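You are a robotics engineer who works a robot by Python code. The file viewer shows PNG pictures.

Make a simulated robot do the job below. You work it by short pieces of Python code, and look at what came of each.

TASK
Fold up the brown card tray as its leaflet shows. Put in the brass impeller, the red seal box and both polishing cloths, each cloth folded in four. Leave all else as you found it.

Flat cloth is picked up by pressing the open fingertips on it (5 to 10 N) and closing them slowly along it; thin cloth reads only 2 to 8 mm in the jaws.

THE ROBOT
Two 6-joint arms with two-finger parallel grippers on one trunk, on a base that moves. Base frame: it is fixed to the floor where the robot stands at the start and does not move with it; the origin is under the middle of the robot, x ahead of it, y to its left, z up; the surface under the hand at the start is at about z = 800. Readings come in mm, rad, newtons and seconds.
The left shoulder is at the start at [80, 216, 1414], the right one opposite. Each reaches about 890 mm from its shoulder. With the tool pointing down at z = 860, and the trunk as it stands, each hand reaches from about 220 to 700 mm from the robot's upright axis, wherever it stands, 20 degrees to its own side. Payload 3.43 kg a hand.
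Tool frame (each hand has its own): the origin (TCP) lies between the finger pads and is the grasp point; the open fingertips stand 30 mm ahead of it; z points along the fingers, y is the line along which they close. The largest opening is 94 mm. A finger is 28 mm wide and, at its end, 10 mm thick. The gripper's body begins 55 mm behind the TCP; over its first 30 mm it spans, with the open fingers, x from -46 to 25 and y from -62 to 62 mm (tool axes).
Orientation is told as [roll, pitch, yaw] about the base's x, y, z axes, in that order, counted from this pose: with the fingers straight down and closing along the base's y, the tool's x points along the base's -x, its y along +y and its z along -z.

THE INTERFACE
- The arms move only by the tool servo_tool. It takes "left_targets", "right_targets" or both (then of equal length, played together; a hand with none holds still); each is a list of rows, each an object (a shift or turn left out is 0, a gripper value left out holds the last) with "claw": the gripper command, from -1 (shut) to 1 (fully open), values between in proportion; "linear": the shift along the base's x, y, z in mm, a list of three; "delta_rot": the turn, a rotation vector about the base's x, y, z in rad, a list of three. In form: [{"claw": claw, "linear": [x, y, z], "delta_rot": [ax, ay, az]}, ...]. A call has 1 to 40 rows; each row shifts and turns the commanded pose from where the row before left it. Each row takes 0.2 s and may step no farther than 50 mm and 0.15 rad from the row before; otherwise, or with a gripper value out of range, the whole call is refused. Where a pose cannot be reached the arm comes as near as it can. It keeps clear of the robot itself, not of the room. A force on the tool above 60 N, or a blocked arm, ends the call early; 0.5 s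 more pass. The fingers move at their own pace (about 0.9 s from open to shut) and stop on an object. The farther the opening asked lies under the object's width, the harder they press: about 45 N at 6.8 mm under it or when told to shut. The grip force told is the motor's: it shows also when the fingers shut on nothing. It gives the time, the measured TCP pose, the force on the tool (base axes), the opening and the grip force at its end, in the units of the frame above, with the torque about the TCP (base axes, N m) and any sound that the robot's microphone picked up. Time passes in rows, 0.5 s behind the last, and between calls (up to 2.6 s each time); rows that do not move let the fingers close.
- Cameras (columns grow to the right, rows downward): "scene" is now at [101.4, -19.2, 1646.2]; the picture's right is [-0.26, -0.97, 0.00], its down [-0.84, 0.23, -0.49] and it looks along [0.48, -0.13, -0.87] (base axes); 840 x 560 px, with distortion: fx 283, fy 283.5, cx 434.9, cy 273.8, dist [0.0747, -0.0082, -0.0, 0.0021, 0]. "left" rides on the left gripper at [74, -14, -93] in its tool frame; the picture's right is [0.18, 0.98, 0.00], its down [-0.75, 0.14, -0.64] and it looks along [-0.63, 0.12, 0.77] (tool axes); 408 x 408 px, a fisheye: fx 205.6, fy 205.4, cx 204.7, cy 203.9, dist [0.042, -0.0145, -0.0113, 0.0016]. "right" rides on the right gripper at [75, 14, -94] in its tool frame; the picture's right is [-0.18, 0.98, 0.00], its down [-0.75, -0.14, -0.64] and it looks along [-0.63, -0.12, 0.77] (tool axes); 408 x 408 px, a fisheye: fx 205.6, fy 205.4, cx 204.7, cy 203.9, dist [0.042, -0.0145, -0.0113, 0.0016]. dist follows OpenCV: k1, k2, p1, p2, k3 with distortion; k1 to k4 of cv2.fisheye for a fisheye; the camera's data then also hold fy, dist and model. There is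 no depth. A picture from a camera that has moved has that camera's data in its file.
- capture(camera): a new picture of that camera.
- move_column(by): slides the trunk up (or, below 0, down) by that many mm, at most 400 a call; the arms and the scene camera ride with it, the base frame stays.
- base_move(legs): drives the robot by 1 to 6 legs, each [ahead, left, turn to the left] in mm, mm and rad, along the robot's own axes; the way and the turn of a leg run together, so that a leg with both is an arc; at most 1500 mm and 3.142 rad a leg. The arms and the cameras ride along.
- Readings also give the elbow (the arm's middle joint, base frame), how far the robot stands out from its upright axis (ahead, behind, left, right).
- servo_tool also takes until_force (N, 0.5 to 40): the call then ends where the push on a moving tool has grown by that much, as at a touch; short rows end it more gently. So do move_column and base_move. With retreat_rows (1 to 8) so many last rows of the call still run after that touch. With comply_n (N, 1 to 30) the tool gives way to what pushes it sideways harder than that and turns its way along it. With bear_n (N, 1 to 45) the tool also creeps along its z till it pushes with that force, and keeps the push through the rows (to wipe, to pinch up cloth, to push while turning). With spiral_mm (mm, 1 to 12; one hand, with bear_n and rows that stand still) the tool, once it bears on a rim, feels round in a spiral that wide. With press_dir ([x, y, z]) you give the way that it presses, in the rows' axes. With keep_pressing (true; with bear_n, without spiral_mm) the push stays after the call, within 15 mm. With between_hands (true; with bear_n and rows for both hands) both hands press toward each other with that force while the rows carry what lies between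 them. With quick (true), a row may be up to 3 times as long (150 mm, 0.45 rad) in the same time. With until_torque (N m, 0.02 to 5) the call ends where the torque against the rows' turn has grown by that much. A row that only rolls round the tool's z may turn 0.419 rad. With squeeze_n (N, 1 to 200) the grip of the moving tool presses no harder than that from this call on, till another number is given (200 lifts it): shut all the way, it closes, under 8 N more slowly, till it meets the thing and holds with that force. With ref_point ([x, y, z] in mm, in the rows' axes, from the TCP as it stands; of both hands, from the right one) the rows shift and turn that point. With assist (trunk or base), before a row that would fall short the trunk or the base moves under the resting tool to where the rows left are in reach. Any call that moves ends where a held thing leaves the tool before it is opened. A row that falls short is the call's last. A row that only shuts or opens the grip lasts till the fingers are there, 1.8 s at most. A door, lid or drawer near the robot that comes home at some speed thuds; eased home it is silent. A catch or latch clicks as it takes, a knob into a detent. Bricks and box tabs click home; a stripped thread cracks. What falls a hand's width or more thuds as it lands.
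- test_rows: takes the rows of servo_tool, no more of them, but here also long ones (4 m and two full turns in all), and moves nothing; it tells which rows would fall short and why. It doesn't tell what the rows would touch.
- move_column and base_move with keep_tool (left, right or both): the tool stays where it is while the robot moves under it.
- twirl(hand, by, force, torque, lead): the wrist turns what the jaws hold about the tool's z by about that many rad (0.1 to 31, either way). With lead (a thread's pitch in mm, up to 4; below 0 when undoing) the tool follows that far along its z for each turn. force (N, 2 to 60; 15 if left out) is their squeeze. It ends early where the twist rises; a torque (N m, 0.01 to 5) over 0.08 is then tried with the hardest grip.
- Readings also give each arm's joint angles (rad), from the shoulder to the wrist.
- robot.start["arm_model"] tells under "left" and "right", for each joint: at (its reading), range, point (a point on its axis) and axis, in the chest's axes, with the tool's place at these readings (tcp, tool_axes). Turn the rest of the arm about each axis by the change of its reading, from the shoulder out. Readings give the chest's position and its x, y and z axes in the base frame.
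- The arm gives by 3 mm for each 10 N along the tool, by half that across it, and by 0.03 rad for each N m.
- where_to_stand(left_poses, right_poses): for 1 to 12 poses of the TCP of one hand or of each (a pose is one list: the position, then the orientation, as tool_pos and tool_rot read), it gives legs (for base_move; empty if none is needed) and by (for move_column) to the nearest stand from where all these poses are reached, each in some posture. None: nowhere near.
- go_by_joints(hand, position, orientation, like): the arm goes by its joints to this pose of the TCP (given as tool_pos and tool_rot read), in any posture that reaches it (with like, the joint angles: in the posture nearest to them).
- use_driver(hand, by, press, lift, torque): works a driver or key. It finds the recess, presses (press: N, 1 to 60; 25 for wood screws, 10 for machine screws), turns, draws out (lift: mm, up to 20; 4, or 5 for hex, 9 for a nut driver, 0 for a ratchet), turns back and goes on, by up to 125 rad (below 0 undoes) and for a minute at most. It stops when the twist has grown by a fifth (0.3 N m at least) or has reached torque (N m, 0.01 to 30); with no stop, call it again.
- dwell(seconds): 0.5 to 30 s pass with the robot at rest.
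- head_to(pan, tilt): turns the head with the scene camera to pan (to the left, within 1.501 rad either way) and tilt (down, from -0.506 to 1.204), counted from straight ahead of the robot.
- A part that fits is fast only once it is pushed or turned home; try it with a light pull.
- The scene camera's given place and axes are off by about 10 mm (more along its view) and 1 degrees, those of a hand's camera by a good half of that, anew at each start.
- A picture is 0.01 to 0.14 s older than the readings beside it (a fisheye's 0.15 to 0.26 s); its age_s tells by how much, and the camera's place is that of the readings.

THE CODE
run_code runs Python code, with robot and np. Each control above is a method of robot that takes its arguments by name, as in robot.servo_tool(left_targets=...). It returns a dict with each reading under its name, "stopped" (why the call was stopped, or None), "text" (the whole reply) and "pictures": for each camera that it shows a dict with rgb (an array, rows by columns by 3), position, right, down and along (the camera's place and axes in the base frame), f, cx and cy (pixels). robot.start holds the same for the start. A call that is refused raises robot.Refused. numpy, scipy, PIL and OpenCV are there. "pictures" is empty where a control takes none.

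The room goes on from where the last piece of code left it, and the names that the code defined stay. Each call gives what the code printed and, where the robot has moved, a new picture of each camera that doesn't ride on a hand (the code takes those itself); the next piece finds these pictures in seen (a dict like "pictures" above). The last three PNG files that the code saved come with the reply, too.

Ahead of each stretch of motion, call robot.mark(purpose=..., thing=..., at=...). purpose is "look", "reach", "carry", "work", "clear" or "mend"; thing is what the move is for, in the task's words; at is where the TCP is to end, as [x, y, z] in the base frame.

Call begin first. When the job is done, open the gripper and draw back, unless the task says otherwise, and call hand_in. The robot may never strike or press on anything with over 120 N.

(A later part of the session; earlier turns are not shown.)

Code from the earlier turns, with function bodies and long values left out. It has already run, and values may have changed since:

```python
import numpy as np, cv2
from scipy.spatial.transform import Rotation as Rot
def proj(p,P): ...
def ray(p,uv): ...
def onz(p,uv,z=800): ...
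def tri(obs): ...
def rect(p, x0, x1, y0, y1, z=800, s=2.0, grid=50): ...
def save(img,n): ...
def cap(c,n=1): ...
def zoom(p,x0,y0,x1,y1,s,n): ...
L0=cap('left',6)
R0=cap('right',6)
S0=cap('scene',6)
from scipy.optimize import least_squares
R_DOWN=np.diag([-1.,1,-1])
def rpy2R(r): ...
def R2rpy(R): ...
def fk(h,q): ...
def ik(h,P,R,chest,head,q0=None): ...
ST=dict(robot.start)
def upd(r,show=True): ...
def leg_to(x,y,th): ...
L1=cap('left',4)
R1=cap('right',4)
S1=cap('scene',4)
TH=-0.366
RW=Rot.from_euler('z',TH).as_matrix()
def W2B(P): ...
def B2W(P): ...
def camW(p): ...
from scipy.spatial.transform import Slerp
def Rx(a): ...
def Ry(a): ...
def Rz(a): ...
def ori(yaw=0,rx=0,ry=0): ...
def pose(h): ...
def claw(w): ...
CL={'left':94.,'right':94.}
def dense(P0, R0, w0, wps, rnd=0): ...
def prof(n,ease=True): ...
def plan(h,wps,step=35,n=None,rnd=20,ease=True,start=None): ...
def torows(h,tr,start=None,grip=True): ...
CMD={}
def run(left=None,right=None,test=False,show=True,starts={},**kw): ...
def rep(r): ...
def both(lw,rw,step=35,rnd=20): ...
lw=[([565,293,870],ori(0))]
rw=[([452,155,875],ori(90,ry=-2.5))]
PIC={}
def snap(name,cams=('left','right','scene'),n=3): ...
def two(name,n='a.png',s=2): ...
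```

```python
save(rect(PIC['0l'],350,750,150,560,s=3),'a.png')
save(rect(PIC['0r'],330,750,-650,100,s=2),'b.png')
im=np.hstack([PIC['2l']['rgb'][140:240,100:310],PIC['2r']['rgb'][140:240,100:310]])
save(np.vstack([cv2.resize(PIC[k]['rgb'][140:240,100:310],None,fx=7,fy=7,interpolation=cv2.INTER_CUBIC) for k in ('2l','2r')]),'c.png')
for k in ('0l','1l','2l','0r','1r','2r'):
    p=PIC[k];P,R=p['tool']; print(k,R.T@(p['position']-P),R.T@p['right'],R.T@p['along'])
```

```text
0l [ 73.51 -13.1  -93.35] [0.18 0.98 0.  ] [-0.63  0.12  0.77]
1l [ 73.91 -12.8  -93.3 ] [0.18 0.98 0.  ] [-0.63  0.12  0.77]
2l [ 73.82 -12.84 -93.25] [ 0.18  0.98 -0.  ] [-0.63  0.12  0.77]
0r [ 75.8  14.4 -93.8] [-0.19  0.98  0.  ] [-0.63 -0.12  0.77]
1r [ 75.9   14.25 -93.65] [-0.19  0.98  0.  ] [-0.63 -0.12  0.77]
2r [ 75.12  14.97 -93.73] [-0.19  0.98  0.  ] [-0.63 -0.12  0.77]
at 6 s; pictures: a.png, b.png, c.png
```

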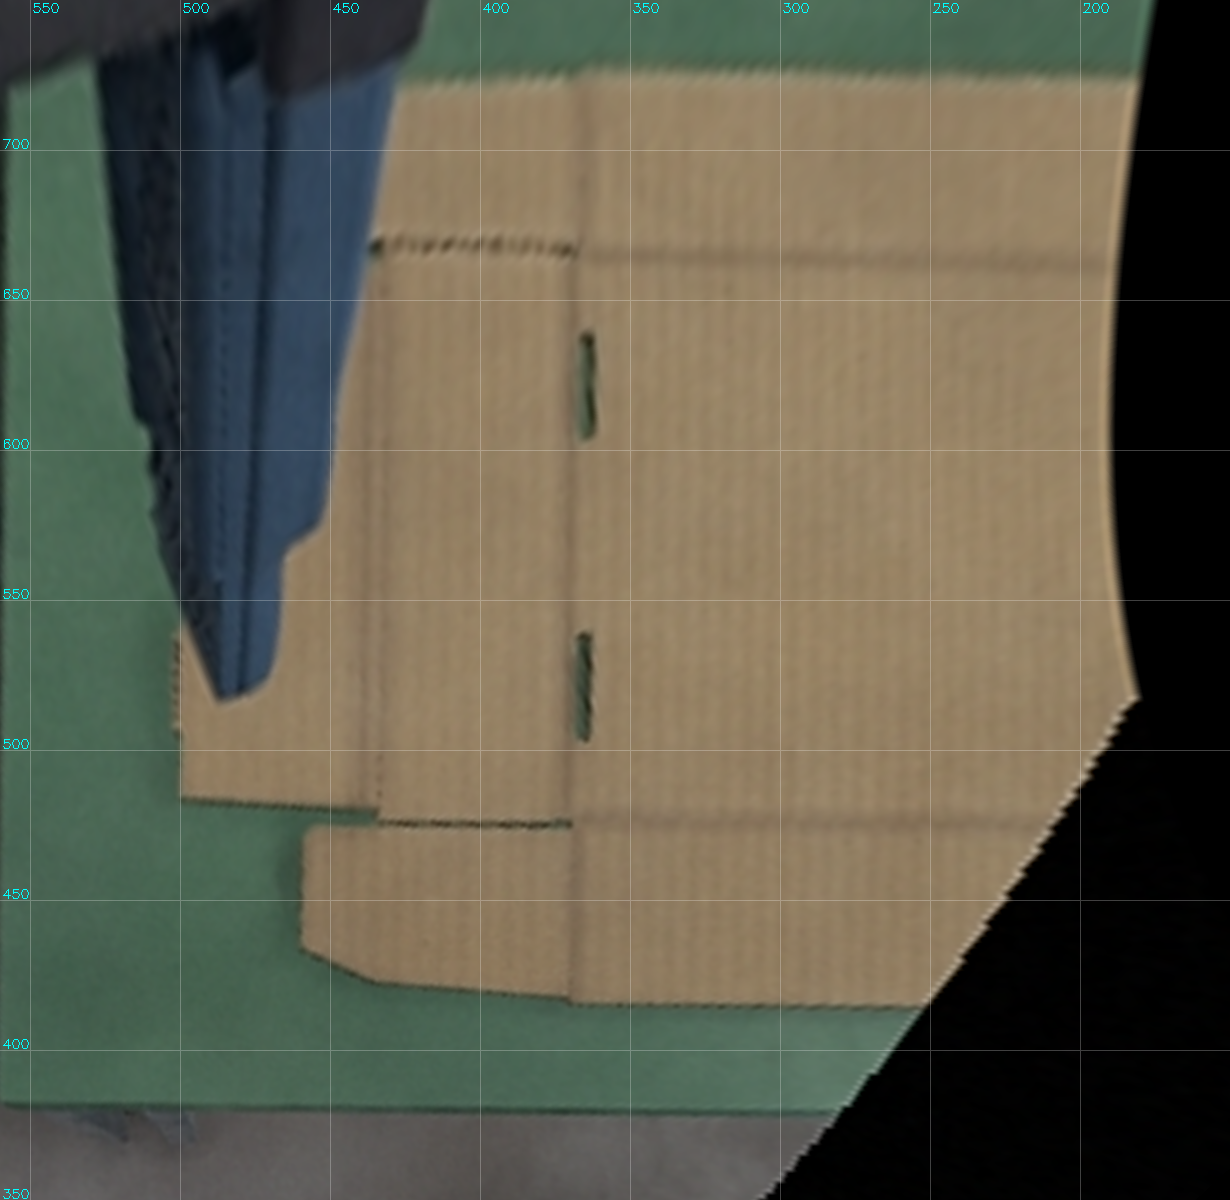

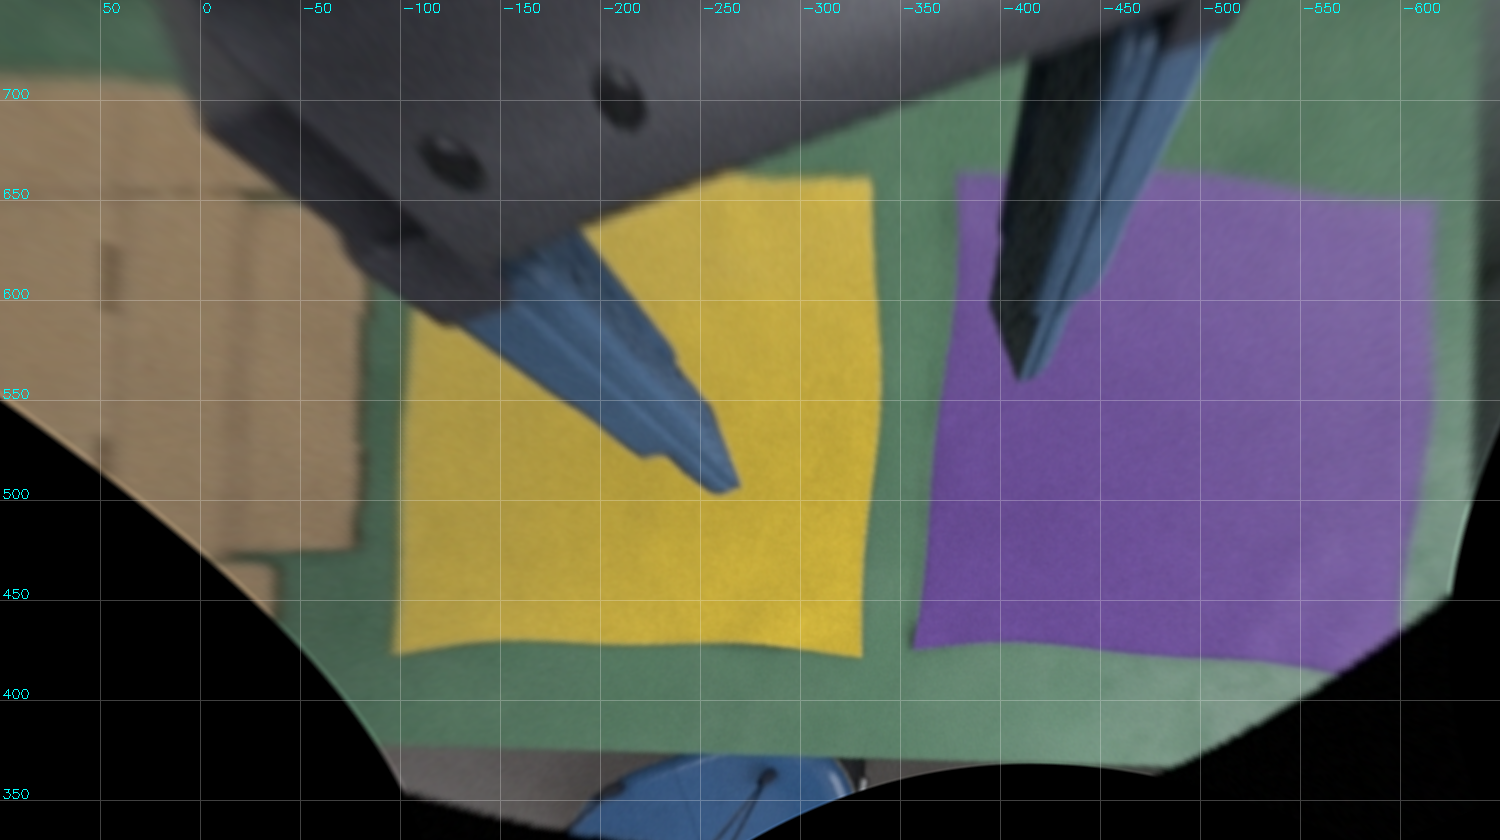

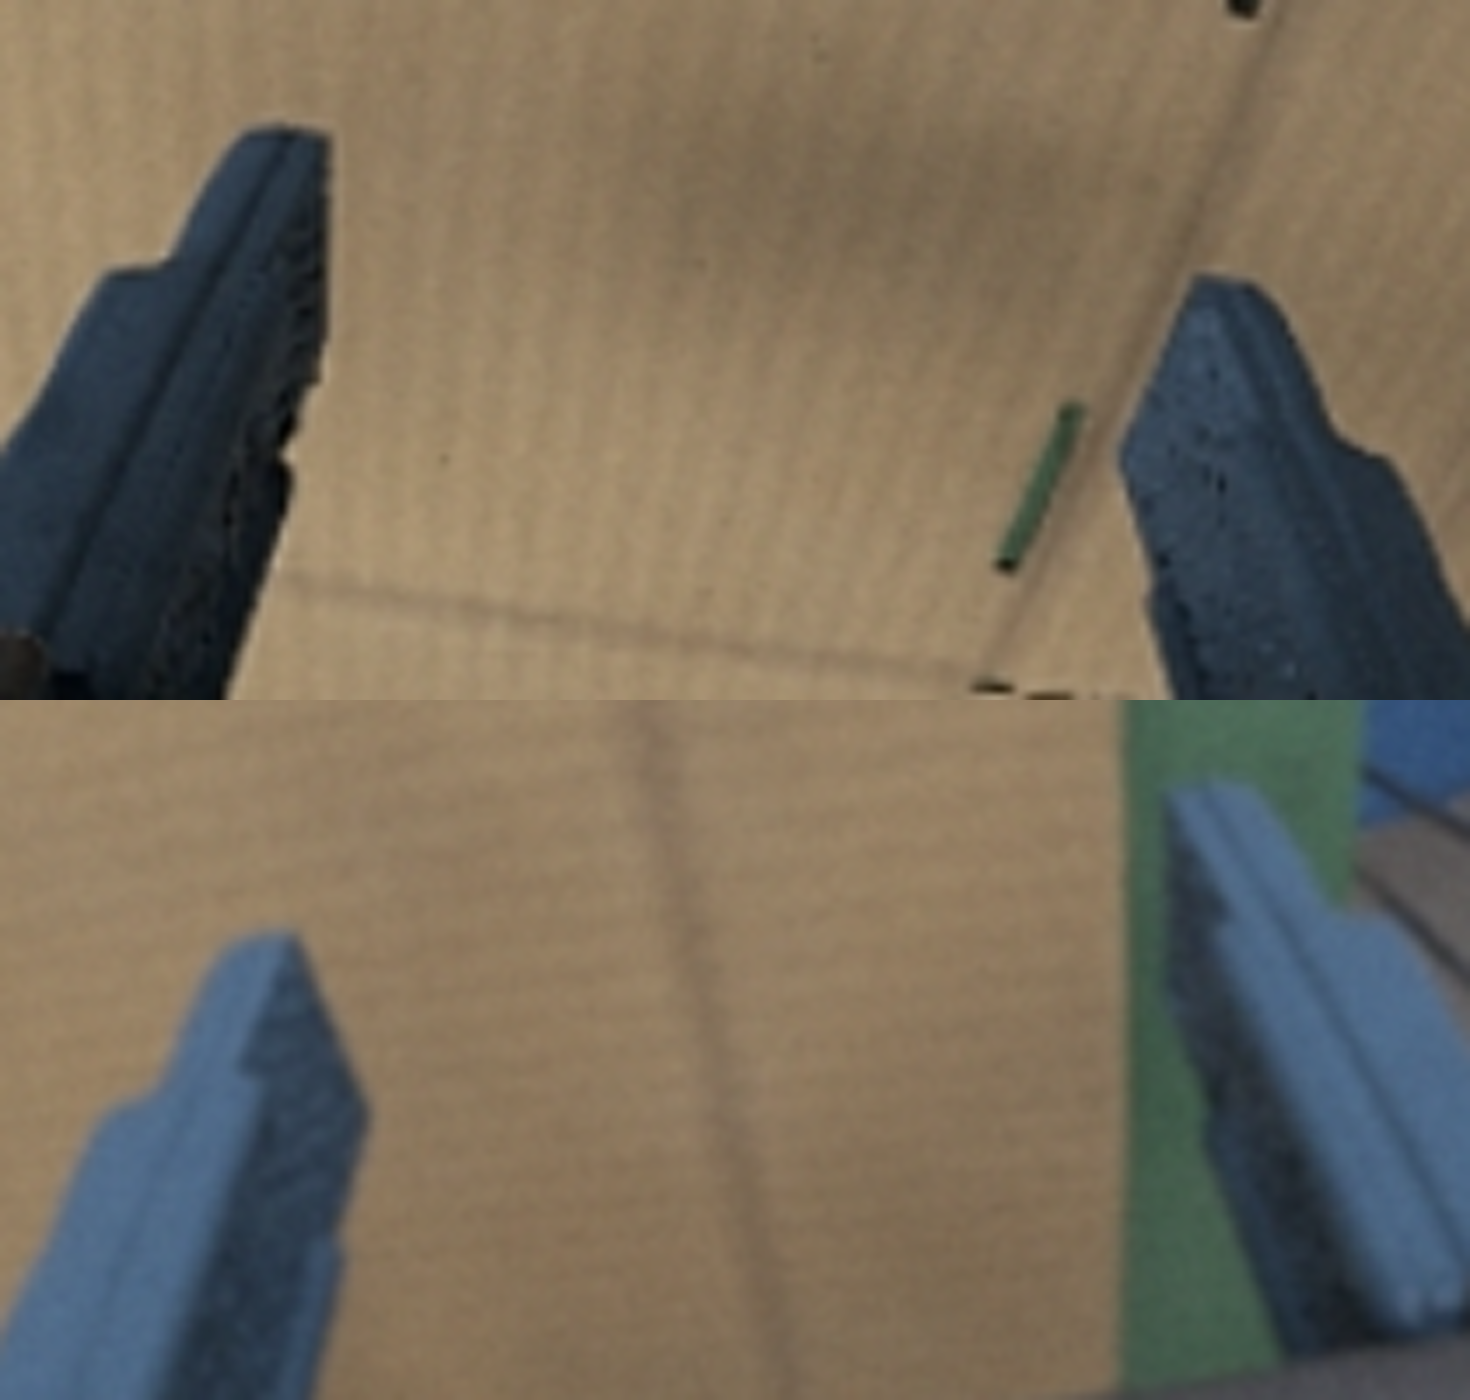

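```python
OBS=[]
def addrect(k,x1,y1,s,pts,z=800,base=False):
    for n,(c,r) in pts.items():
        P=np.array([x1-r/s,y1-c/s,z]); 
        if base: P=B2W(P)
        OBS.append((k,n,proj(PIC[k],P)[0]))
addrect('0l',750,560,3,dict(sLF1=(587,332),sLF2=(586,440),sLN1=(584,632),sLN2=(583,742),cLN=(572,824),cLF=(575,250),iLN=(180,798),eLN1=(301,948),eLN2=(372,981),wLN=(570,1001)))
addrect('1l',850,560,3,dict(sLF1=(597,603),sLF2=(595,710),cLF=(587,519),iLF=(194,536),eLF1=(319,388),eLF2=(395,355),wLF=(588,342)))
addrect('2l',750,520,2.5,dict(sLF1=(420,268),sLF2=(420,357),sLN1=(416,515),sLN2=(416,604),cLN=(407,673),cLF=(411,199),iLN=(84,652),iLF=(88,213),eLN1=(184,775),eLN2=(243,803),wLN=(407,818),sRF1=(1078,276),sRF2=(1077,364),sRN2=(1075,610),cRF=(1088,207),wRF=(1089,61),eRF2=(1250,73),eRF1=(1312,104)))
addrect('2r',750,520,2.5,dict(sRF1=(1091,318),sRF2=(1090,407),sRN1=(1086,566),sRN2=(1084,653),cRN=(1093,722),cRF=(1104,249),wRN=(1089,864)))
addrect('1r',750,80,2,dict(iRN=(308,553),iRF=(318,211),eRF1=(244,120),eRF2=(200,93),yNL=(346,659),yNR=(821,661),pNL=(871,653),pNR=(1358,687),pFR=(1395,207),sRF1=(60,245)))
addrect('0r',750,100,2,dict(sRF1=(110,243),sRF2=(110,312),sRN1=(103,436),iRN=(357,549),yNL=(391,654),yNR=(862,657),yFR=(872,177),pNL=(912,649),pFL=(956,173),pFR=(1436,200)))
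addrect('1s',950,560,1.5,dict(sLF1=(306,499),sLF2=(306,554),sLN1=(306,653),sLN2=(306,708),sRF1=(716,502),sRF2=(716,556),sRN1=(716,655),sRN2=(716,709),iLN=(98,739),iLF=(101,467),iRF=(921,473),iRN=(921,742),yFL=(952,449),yFR=(1322,445),yNL=(955,825),pFL=(1385,441)))
addrect('0s',850,400,1.4,dict(sLF1=(409,214),sLF2=(392,263),sLN1=(357,348),sLN2=(340,393),sRF1=(765,352),sRF2=(748,401),sRN1=(713,484),sRN2=(696,531),iLF=(241,120),iLN=(151,353),iRF=(953,395),iRN=(864,627),yFL=(988,385),yFR=(1313,507),yNL=(866,713),pFL=(1371,524),pFR=(1687,663)),base=True)
def raw(c,r): return np.array([100+(c+.5)/7-.5,140+(r+.5)/7-.5])
TIP=[('2l',(1,-47),raw(331,133)),('2l',(-1,-47),raw(327,330)),('2l',(1,47),raw(1198,275)),('2l',(-1,47),raw(1118,460)),
     ('2r',(1,-47),raw(293,228)),('2r',(-1,-47),raw(371,412)),('2r',(1,47),raw(1168,93)),('2r',(-1,47),raw(1167,285))]
CAL={'left':np.zeros(6),'right':np.zeros(6),'scene':np.zeros(6)}
def fix(p,cal=None,g=None):
    e=(cal or CAL)[p['cam']]; A=np.array([p['right'],p['down'],p['along']]).T
    U,_,Vt=np.linalg.svd(A);A=U@Vt
    q=dict(p); pos=p['position']+A@e[:3]; A=A@Rot.from_rotvec(e[3:]).as_matrix()
    if g is not None:
        G=Rot.from_euler('z',g[2]).as_matrix(); pos=G@pos+[g[0],g[1],0]; A=G@A
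    q['position']=pos;q['right'],q['down'],q['along']=A.T
    return q
def BA(zfix=None):
    global PT,Z0
    names=sorted({n for _,n,_ in OBS}); ix={n:i for i,n in enumerate(names)}
    P0=np.zeros((len(names),2))
    for k,n,uv in OBS: P0[ix[n]]=onz(PIC[k],uv)[0,:2]
    keys=sorted({k for k,_,_ in OBS})
    def f(x):
        cal={'left':x[:6],'right':x[6:12],'scene':x[12:18]}; z=x[18]; g=x[19:22]; w=x[22]; P=x[23:].reshape(-1,2)
        cams={k:fix(PIC[k],cal,g if k[0]=='0' else None) for k in keys}; res=[]
        for k in keys:
            o=[(n,uv) for kk,n,uv in OBS if kk==k]
            X=np.array([[*P[ix[n]],z] for n,_ in o]); res.append(((proj(cams[k],X)-np.array([uv for _,uv in o]))/.6).ravel())
        for k,(sx,y),uv in TIP:
            T,R=PIC[k]['tool']; res.append((proj(cams[k],T+R@[sx*w/2,y,30])[0]-uv)/1.0)
        res+= [x[:3]/5,x[3:6]/.01,x[6:9]/5,x[9:12]/.01,x[12:15]/12,x[15:18]/.018,g/[3,3,.004],[(w-27)/3]]
        if zfix: res.append([(z-zfix)/.3])
        return np.concatenate(res)
    s=least_squares(f,np.r_[np.zeros(18),800,0,0,0,27,P0.ravel()],loss='soft_l1',x_scale='jac')
    x=s.x; CAL['left'],CAL['right'],CAL['scene']=x[:6],x[6:12],x[12:18]; Z0=x[18]
    PT={n:x[23:].reshape(-1,2)[ix[n]] for n in names}
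    print('rms',np.sqrt(np.mean(s.fun**2)),'z',Z0,'g',x[19:22]*[1,1,1000],'w',x[22])
    for c in CAL: print(c,CAL[c][:3],np.degrees(CAL[c][3:]))
    print({n:tuple(np.round(v,1).tolist()) for n,v in PT.items()})
BA()
```

```text
rms 0.5325093363569489 z 799.8111854042767 g [-0.37 -0.48 -0.02] w 26.354347867843455
left [ -2.21  -5.37 -13.94] [ 0.13 -0.13  0.02]
right [ -3.6   -0.41 -14.98] [-0.32  0.66  0.06]
scene [-9.14  3.48 -1.61] [1.25 0.74 0.53]
{'cLF': (665.2, 353.9), 'cLN': (467.8, 355.8), 'cRF': (662.3, 70.7), 'cRN': (462.8, 74.0), 'eLF1': (710.1, 446.0), 'eLF2': (721.3, 420.0), 'eLN1': (425.4, 448.9), 'eLN2': (413.8, 424.4), 'eRF1': (703.8, -21.6), 'eRF2': (718.0, 2.8), 'iLF': (659.6, 488.5), 'iLN': (476.8, 490.3), 'iRF': (652.0, -63.5), 'iRN': (468.8, -60.5), 'pFL': (669.5, -381.0), 'pFR': (653.2, -632.0), 'pNL': (416.9, -359.5), 'pNR': (400.5, -612.4), 'sLF1': (636.6, 350.3), 'sLF2': (599.6, 350.6), 'sLN1': (533.6, 351.9), 'sLN2': (496.5, 352.0), 'sRF1': (633.5, 75.6), 'sRF2': (596.3, 75.9), 'sRN1': (529.1, 77.4), 'sRN2': (492.7, 77.7), 'wLF': (725.7, 353.7), 'wLN': (407.1, 356.1), 'wRF': (723.0, 70.4), 'wRN': (402.1, 75.3), 'yFL': (667.5, -84.9), 'yFR': (667.2, -336.7), 'yNL': (412.3, -81.5), 'yNR': (412.6, -333.2)}
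at 6 s; pictures: none, as the robot has not moved
```

```python
def mark(p,t,at): robot.mark(purpose=p,thing=t,at=[float(x) for x in W2B(at)])
mark('reach','brown card tray',[566,283,830])
run(**both([([567,284,835],ori(0))],[([443.5,148,837],ori(89.2,ry=-2.5))],step=14))
snap('3',('left','right'))
def hold(h,N,rows=3,keep=True,show=True):
    r=robot.servo_tool(**{h+'_targets':[{'linear':[0,0,0]}]*rows},bear_n=N,keep_pressing=keep); upd(r,False)
    if show: rep(r)
    return r
mark('work','brown card tray',[566,283,830])
hold('left',25)
snap('4',('left','right'))
two('4')
save(rect(fix(PIC['4r']),360,560,50,300,z=800,s=5,grid=10),'b.png')
```

```text
t 6.7 stopped: None | left joints allow a turn about the tool's z of: [3.316, -2.618] / right joints allow a turn about the tool's z of: [3.84, -1.92]
   left [567.6 283.9 835.4] yaw,ry,rx [ 0.  -0.1  0. ] F [-1.  -0.3  0.7] T [-0.08 -0.31  0.19] w 94.0 0.0
   right [444.1 147.5 837. ] yaw,ry,rx [89.4 -2.4  0.2] F [-0.6  1.3  0.8] T [ 0.23  0.25 -0.03] w 94.0 0.0
t 7.5 stopped: None | left_mean force: [-2.64, 1.91, 14.61] / left_still pressing with: 25 / right_mean force: [0.19, 0.39, -1.0] / left joints allow a turn about the tool's z of: [3.316, -2.618]
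   left [567.5 284.1 833.2] yaw,ry,rx [-0.1 -0.3 -0. ] F [-4.   2.  25.2] T [0.22 0.14 0.2 ] w 94.0 0.2
   right [442.2 147.7 837.6] yaw,ry,rx [89.4 -2.6  0.2] F [ 0.6 -0.5 -2.2] T [0.32 0.26 0.16] w 94.0 0.1
at 8 s; pictures: scene, a.png, b.png
```

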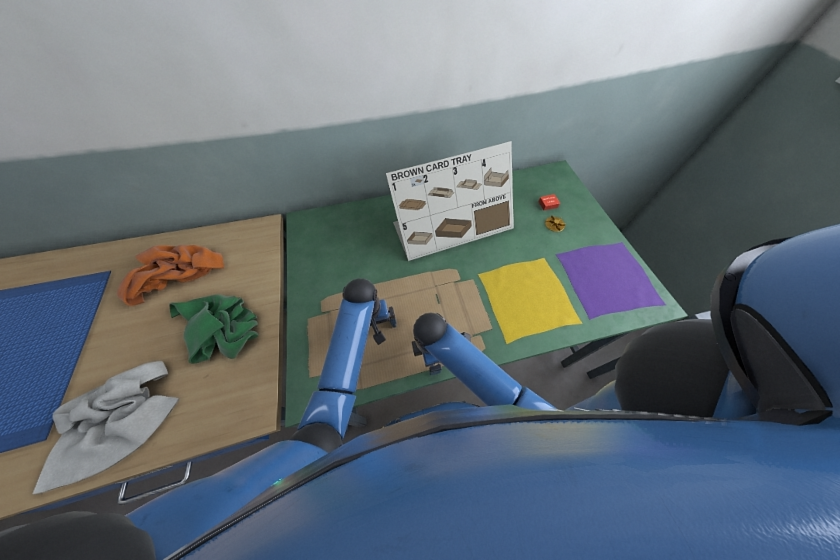

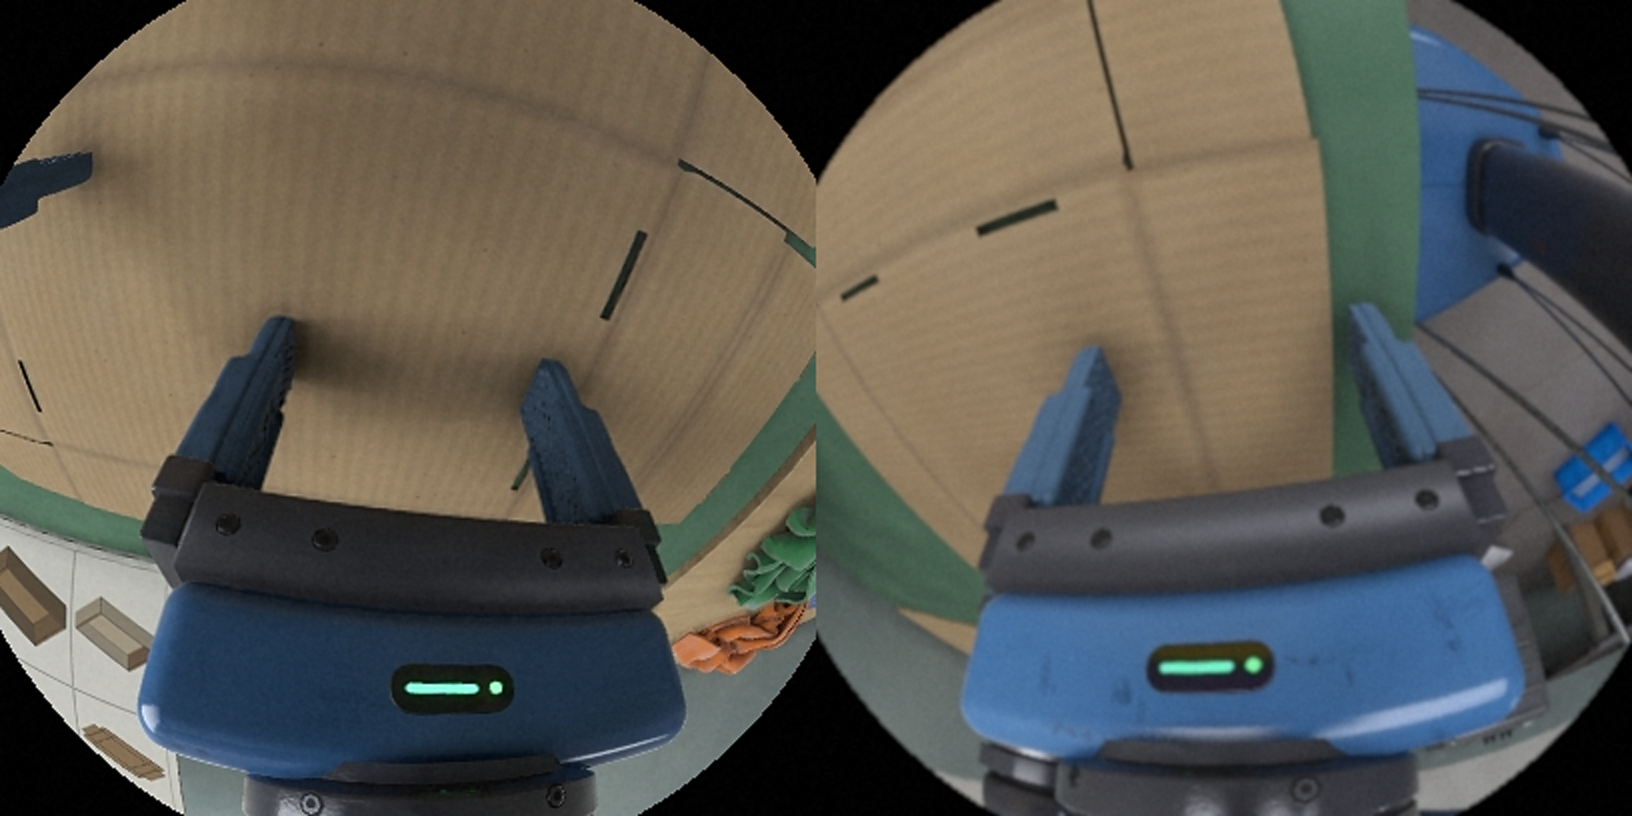

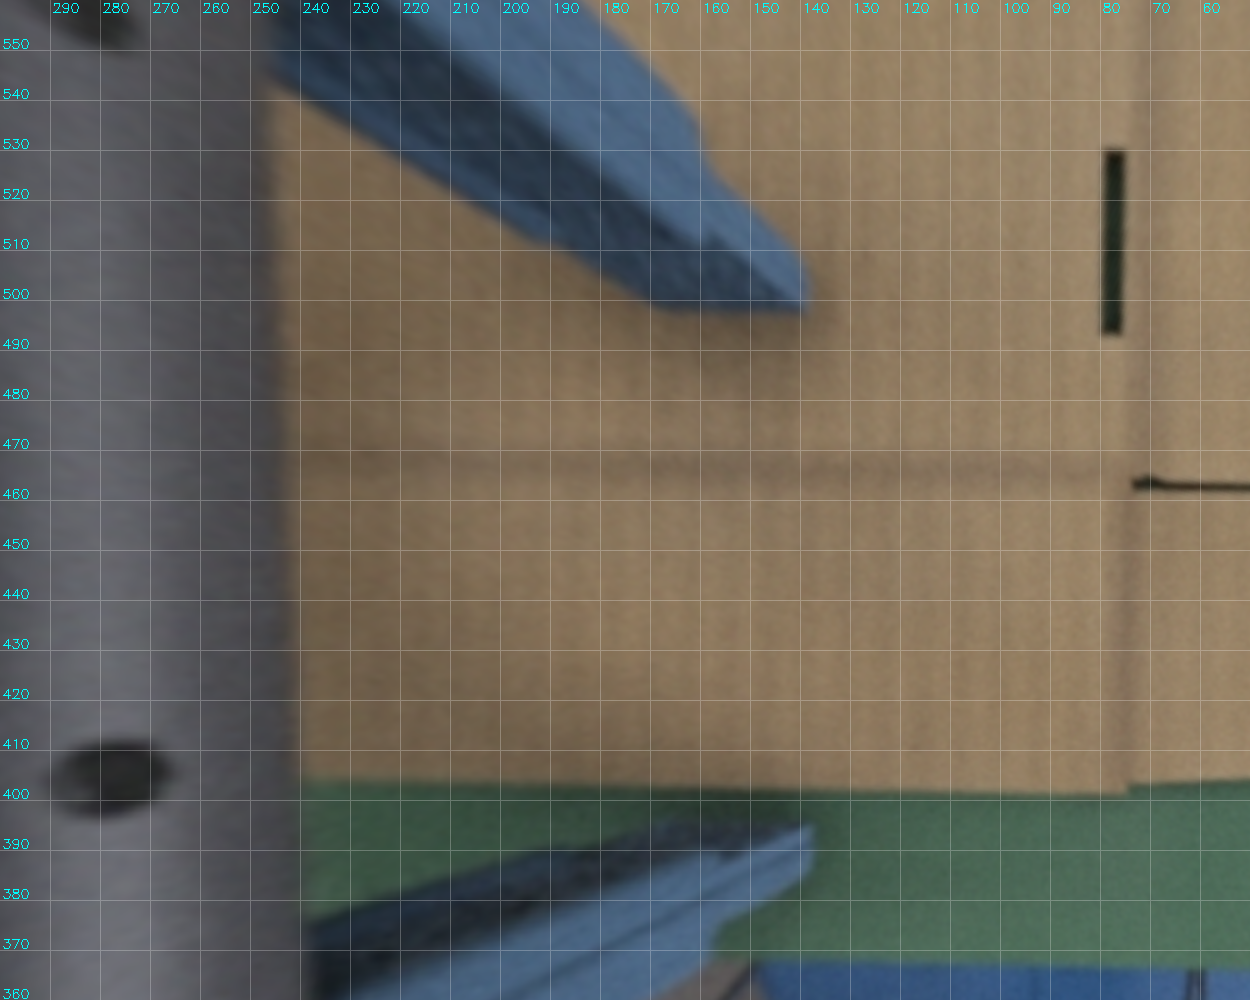

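```python
mark('reach','brown card tray',[449,148,833])
hold('right',4,keep=False)
def rel(h,steps,show=True,**kw):
    rows=[]
    for s in steps:
        row={'linear':[float(x) for x in W2B(s[:3])]}
        if len(s)>3: row['delta_rot']=[float(x) for x in W2B(np.radians(s[3:6]))]
        if len(s)>6 and s[6] is not None: row['claw']=claw(s[6]); CL[h]=s[6]
        rows.append(row)
    r=robot.servo_tool(**{h+'_targets':rows},**kw); upd(r,False)
    if show: rep(r)
    return r
snap('5',('right',))
zoom(PIC['5r'],230,120,340,240,8,'a.png')
```

```text
t 8.4 stopped: None | left_mean force: [-3.84, 4.03, 25.24] / left_still pressing with: 25 / right_mean force: [0.32, 0.0, -1.07] / right joints allow a turn about the tool's z of: [3.84, -1.92]
   left [567.6 284.2 833.2] yaw,ry,rx [-0.1 -0.2 -0. ] F [-5.3  2.8 24.4] T [0.23 0.15 0.21] w 94.0 0.1
   right [441.9 147.7 832.5] yaw,ry,rx [89.4 -2.4  0.1] F [-0.2 -0.4  0.3] T [0.29 0.47 0.07] w 94.0 0.1
at 8 s; pictures: scene, a.png
```

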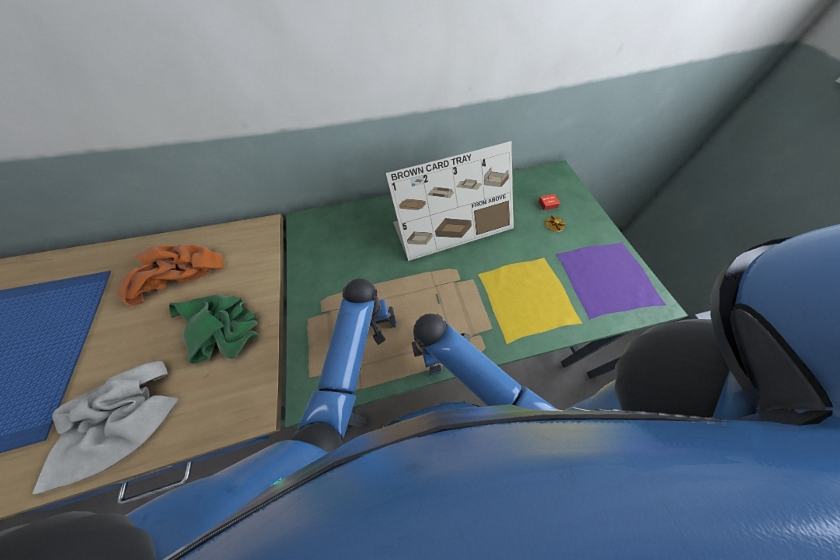

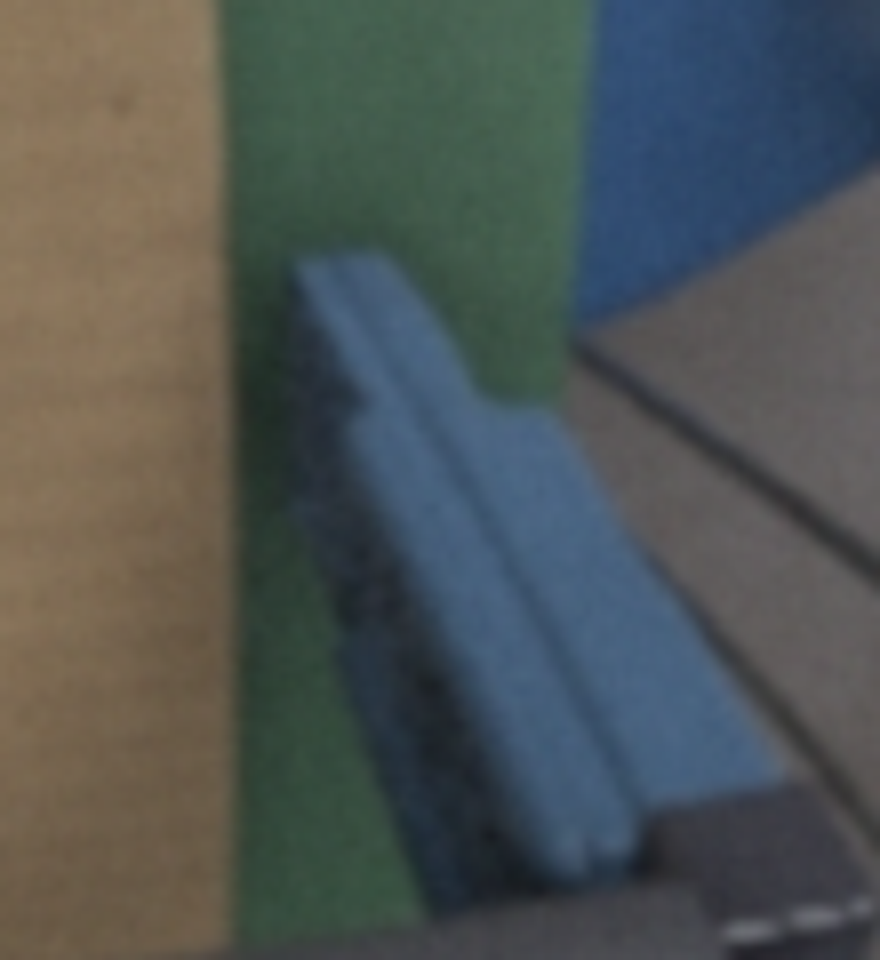

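```python
mark('work','brown card tray',[450,148,833])
rel('right',[(2,0,0)]*3+[(1,0,0)]*2+[(0,0,0)]*2,bear_n=4)
snap('6',('right',))
zoom(PIC['6r'],230,120,340,240,8,'a.png')
```

```text
t 10.0 stopped: None | left_mean force: [-2.81, 3.31, 23.06] / left_still pressing with: 25 / right_mean force: [-5.51, 2.11, 3.57] / right joints allow a turn about the tool's z of: [4.014, -1.92]
   left [567.5 284.1 833.2] yaw,ry,rx [-0.1 -0.3 -0. ] F [-4.1  2.1 23.2] T [0.21 0.11 0.21] w 94.0 0.0
   right [448.1 147.7 831.9] yaw,ry,rx [89.2 -1.7  0.3] F [-5.9  0.1  3.5] T [ 0.49  0.56 -0.03] w 94.0 0.0
at 10 s; pictures: scene, a.png
```

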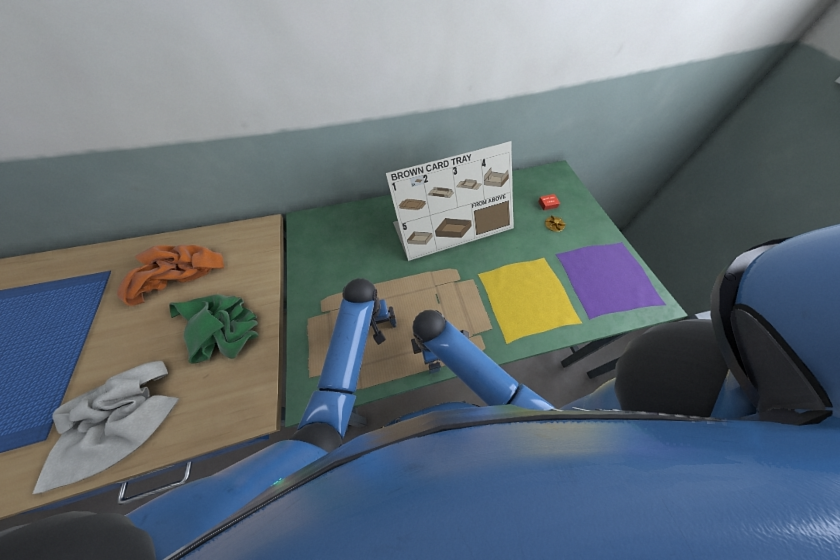

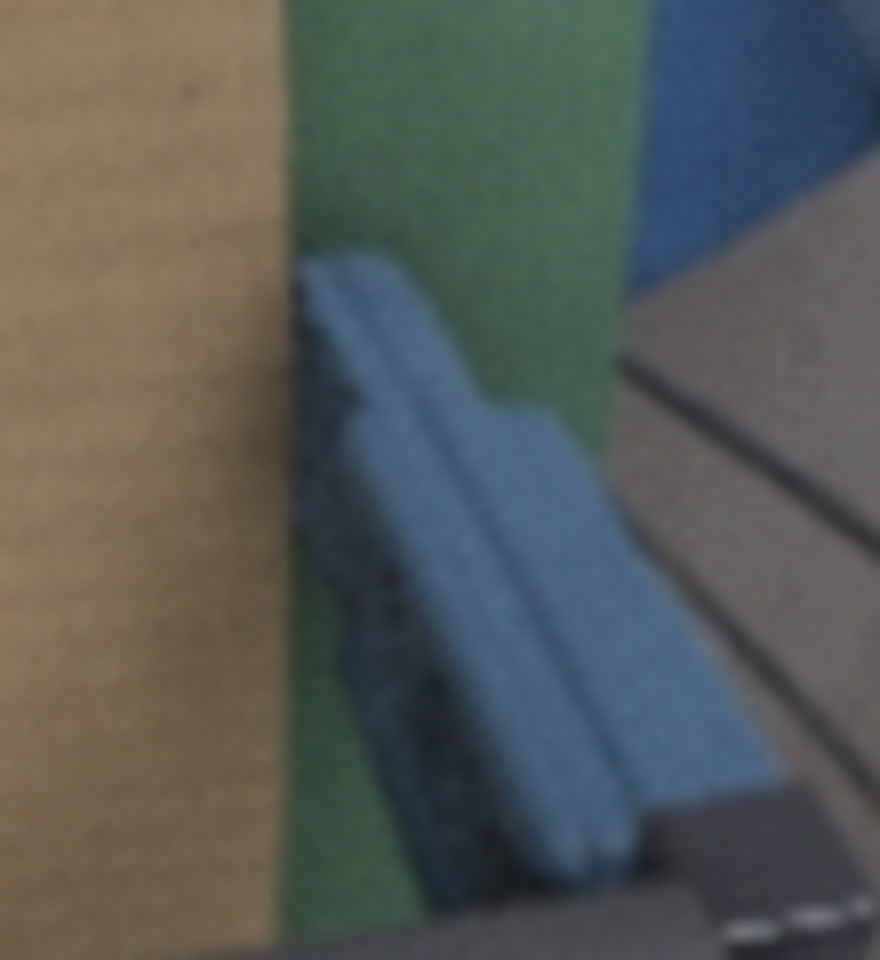

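```python
mark('work','brown card tray',[453,148,848])
rel('right',[(1.8,0,0),(0.3,0,2),(0.4,0,3),(0.6,0,4),(0.9,0,4),(1.1,0,4)])
snap('7',('right',))
zoom(PIC['7r'],100,20,360,260,4,'a.png')
```

```text
t 12.4 stopped: None | left_still pressing with: 25 / right joints allow a turn about the tool's z of: [4.014, -1.92]
   left [568.9 283.5 833.2] yaw,ry,rx [ 0.3 -0.4  0. ] F [-2.1  1.2 24.6] T [ 0.24 -0.03  0.34] w 93.8 0.0
   right [456.9 147.8 846.6] yaw,ry,rx [89.4 -2.5  0.4] F [ 0.  -0.3  0.1] T [0.37 0.18 0.07] w 94.0 0.0
at 12 s; pictures: scene, a.png
```

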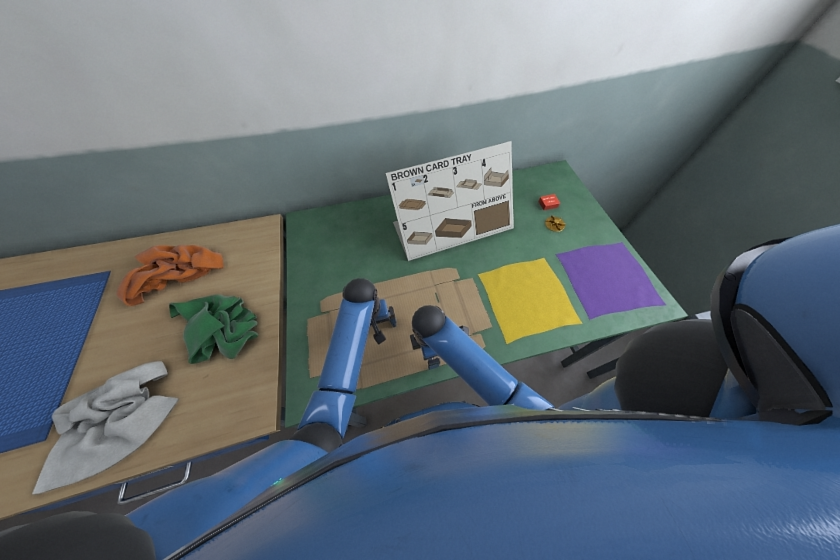

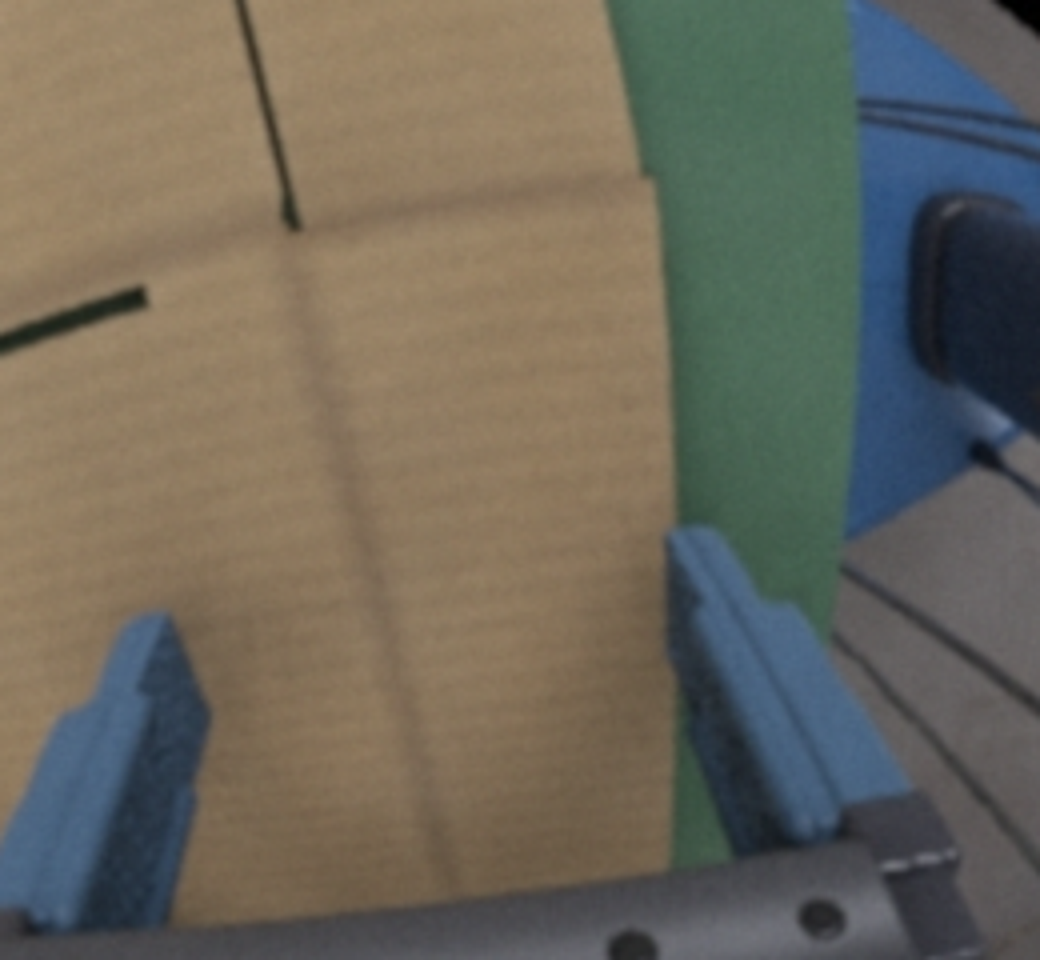

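```python
BA(802.3)
snap('7',('left','scene'))
save(np.hstack([rect(fix(PIC[k]),360,560,50,220,z=802.3,s=5,grid=10) for k in ('6r','7r')]),'a.png')
save(np.vstack([rect(fix(PIC[k]),420,700,0,480,z=802.3,s=3,grid=20) for k in ('4l','7l')]),'b.png')
```

```text
rms 0.5759501660544845 z 802.1584490762707 g [-0.38  0.05 -0.1 ] w 26.46985422757156
left [ -1.82  -4.8  -16.43] [ 0.17 -0.17  0.  ]
right [ -3.77  -0.37 -16.41] [-0.44  0.73  0.05]
scene [-6.19  0.74 -3.78] [1.1  0.59 0.51]
{'cLF': (663.7, 353.8), 'cLN': (466.5, 355.8), 'cRF': (660.8, 70.5), 'cRN': (462.5, 73.5), 'eLF1': (708.6, 445.9), 'eLF2': (719.9, 419.9), 'eLN1': (424.2, 448.8), 'eLN2': (412.6, 424.3), 'eRF1': (702.4, -21.7), 'eRF2': (716.6, 2.7), 'iLF': (658.2, 488.4), 'iLN': (475.5, 490.1), 'iRF': (650.7, -63.6), 'iRN': (467.8, -61.1), 'pFL': (668.2, -380.3), 'pFR': (652.0, -630.3), 'pNL': (416.4, -359.0), 'pNR': (400.3, -610.3), 'sLF1': (635.1, 350.2), 'sLF2': (598.2, 350.4), 'sLN1': (532.3, 351.8), 'sLN2': (495.2, 351.9), 'sRF1': (632.1, 75.4), 'sRF2': (595.1, 75.6), 'sRN1': (528.2, 77.0), 'sRN2': (491.9, 77.3), 'wLF': (724.3, 353.6), 'wLN': (405.9, 356.1), 'wRF': (721.6, 70.4), 'wRN': (402.2, 74.8), 'yFL': (666.2, -84.9), 'yFR': (665.9, -336.2), 'yNL': (411.5, -82.2), 'yNR': (412.1, -332.9)}
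at 12 s; pictures: a.png, b.png
```

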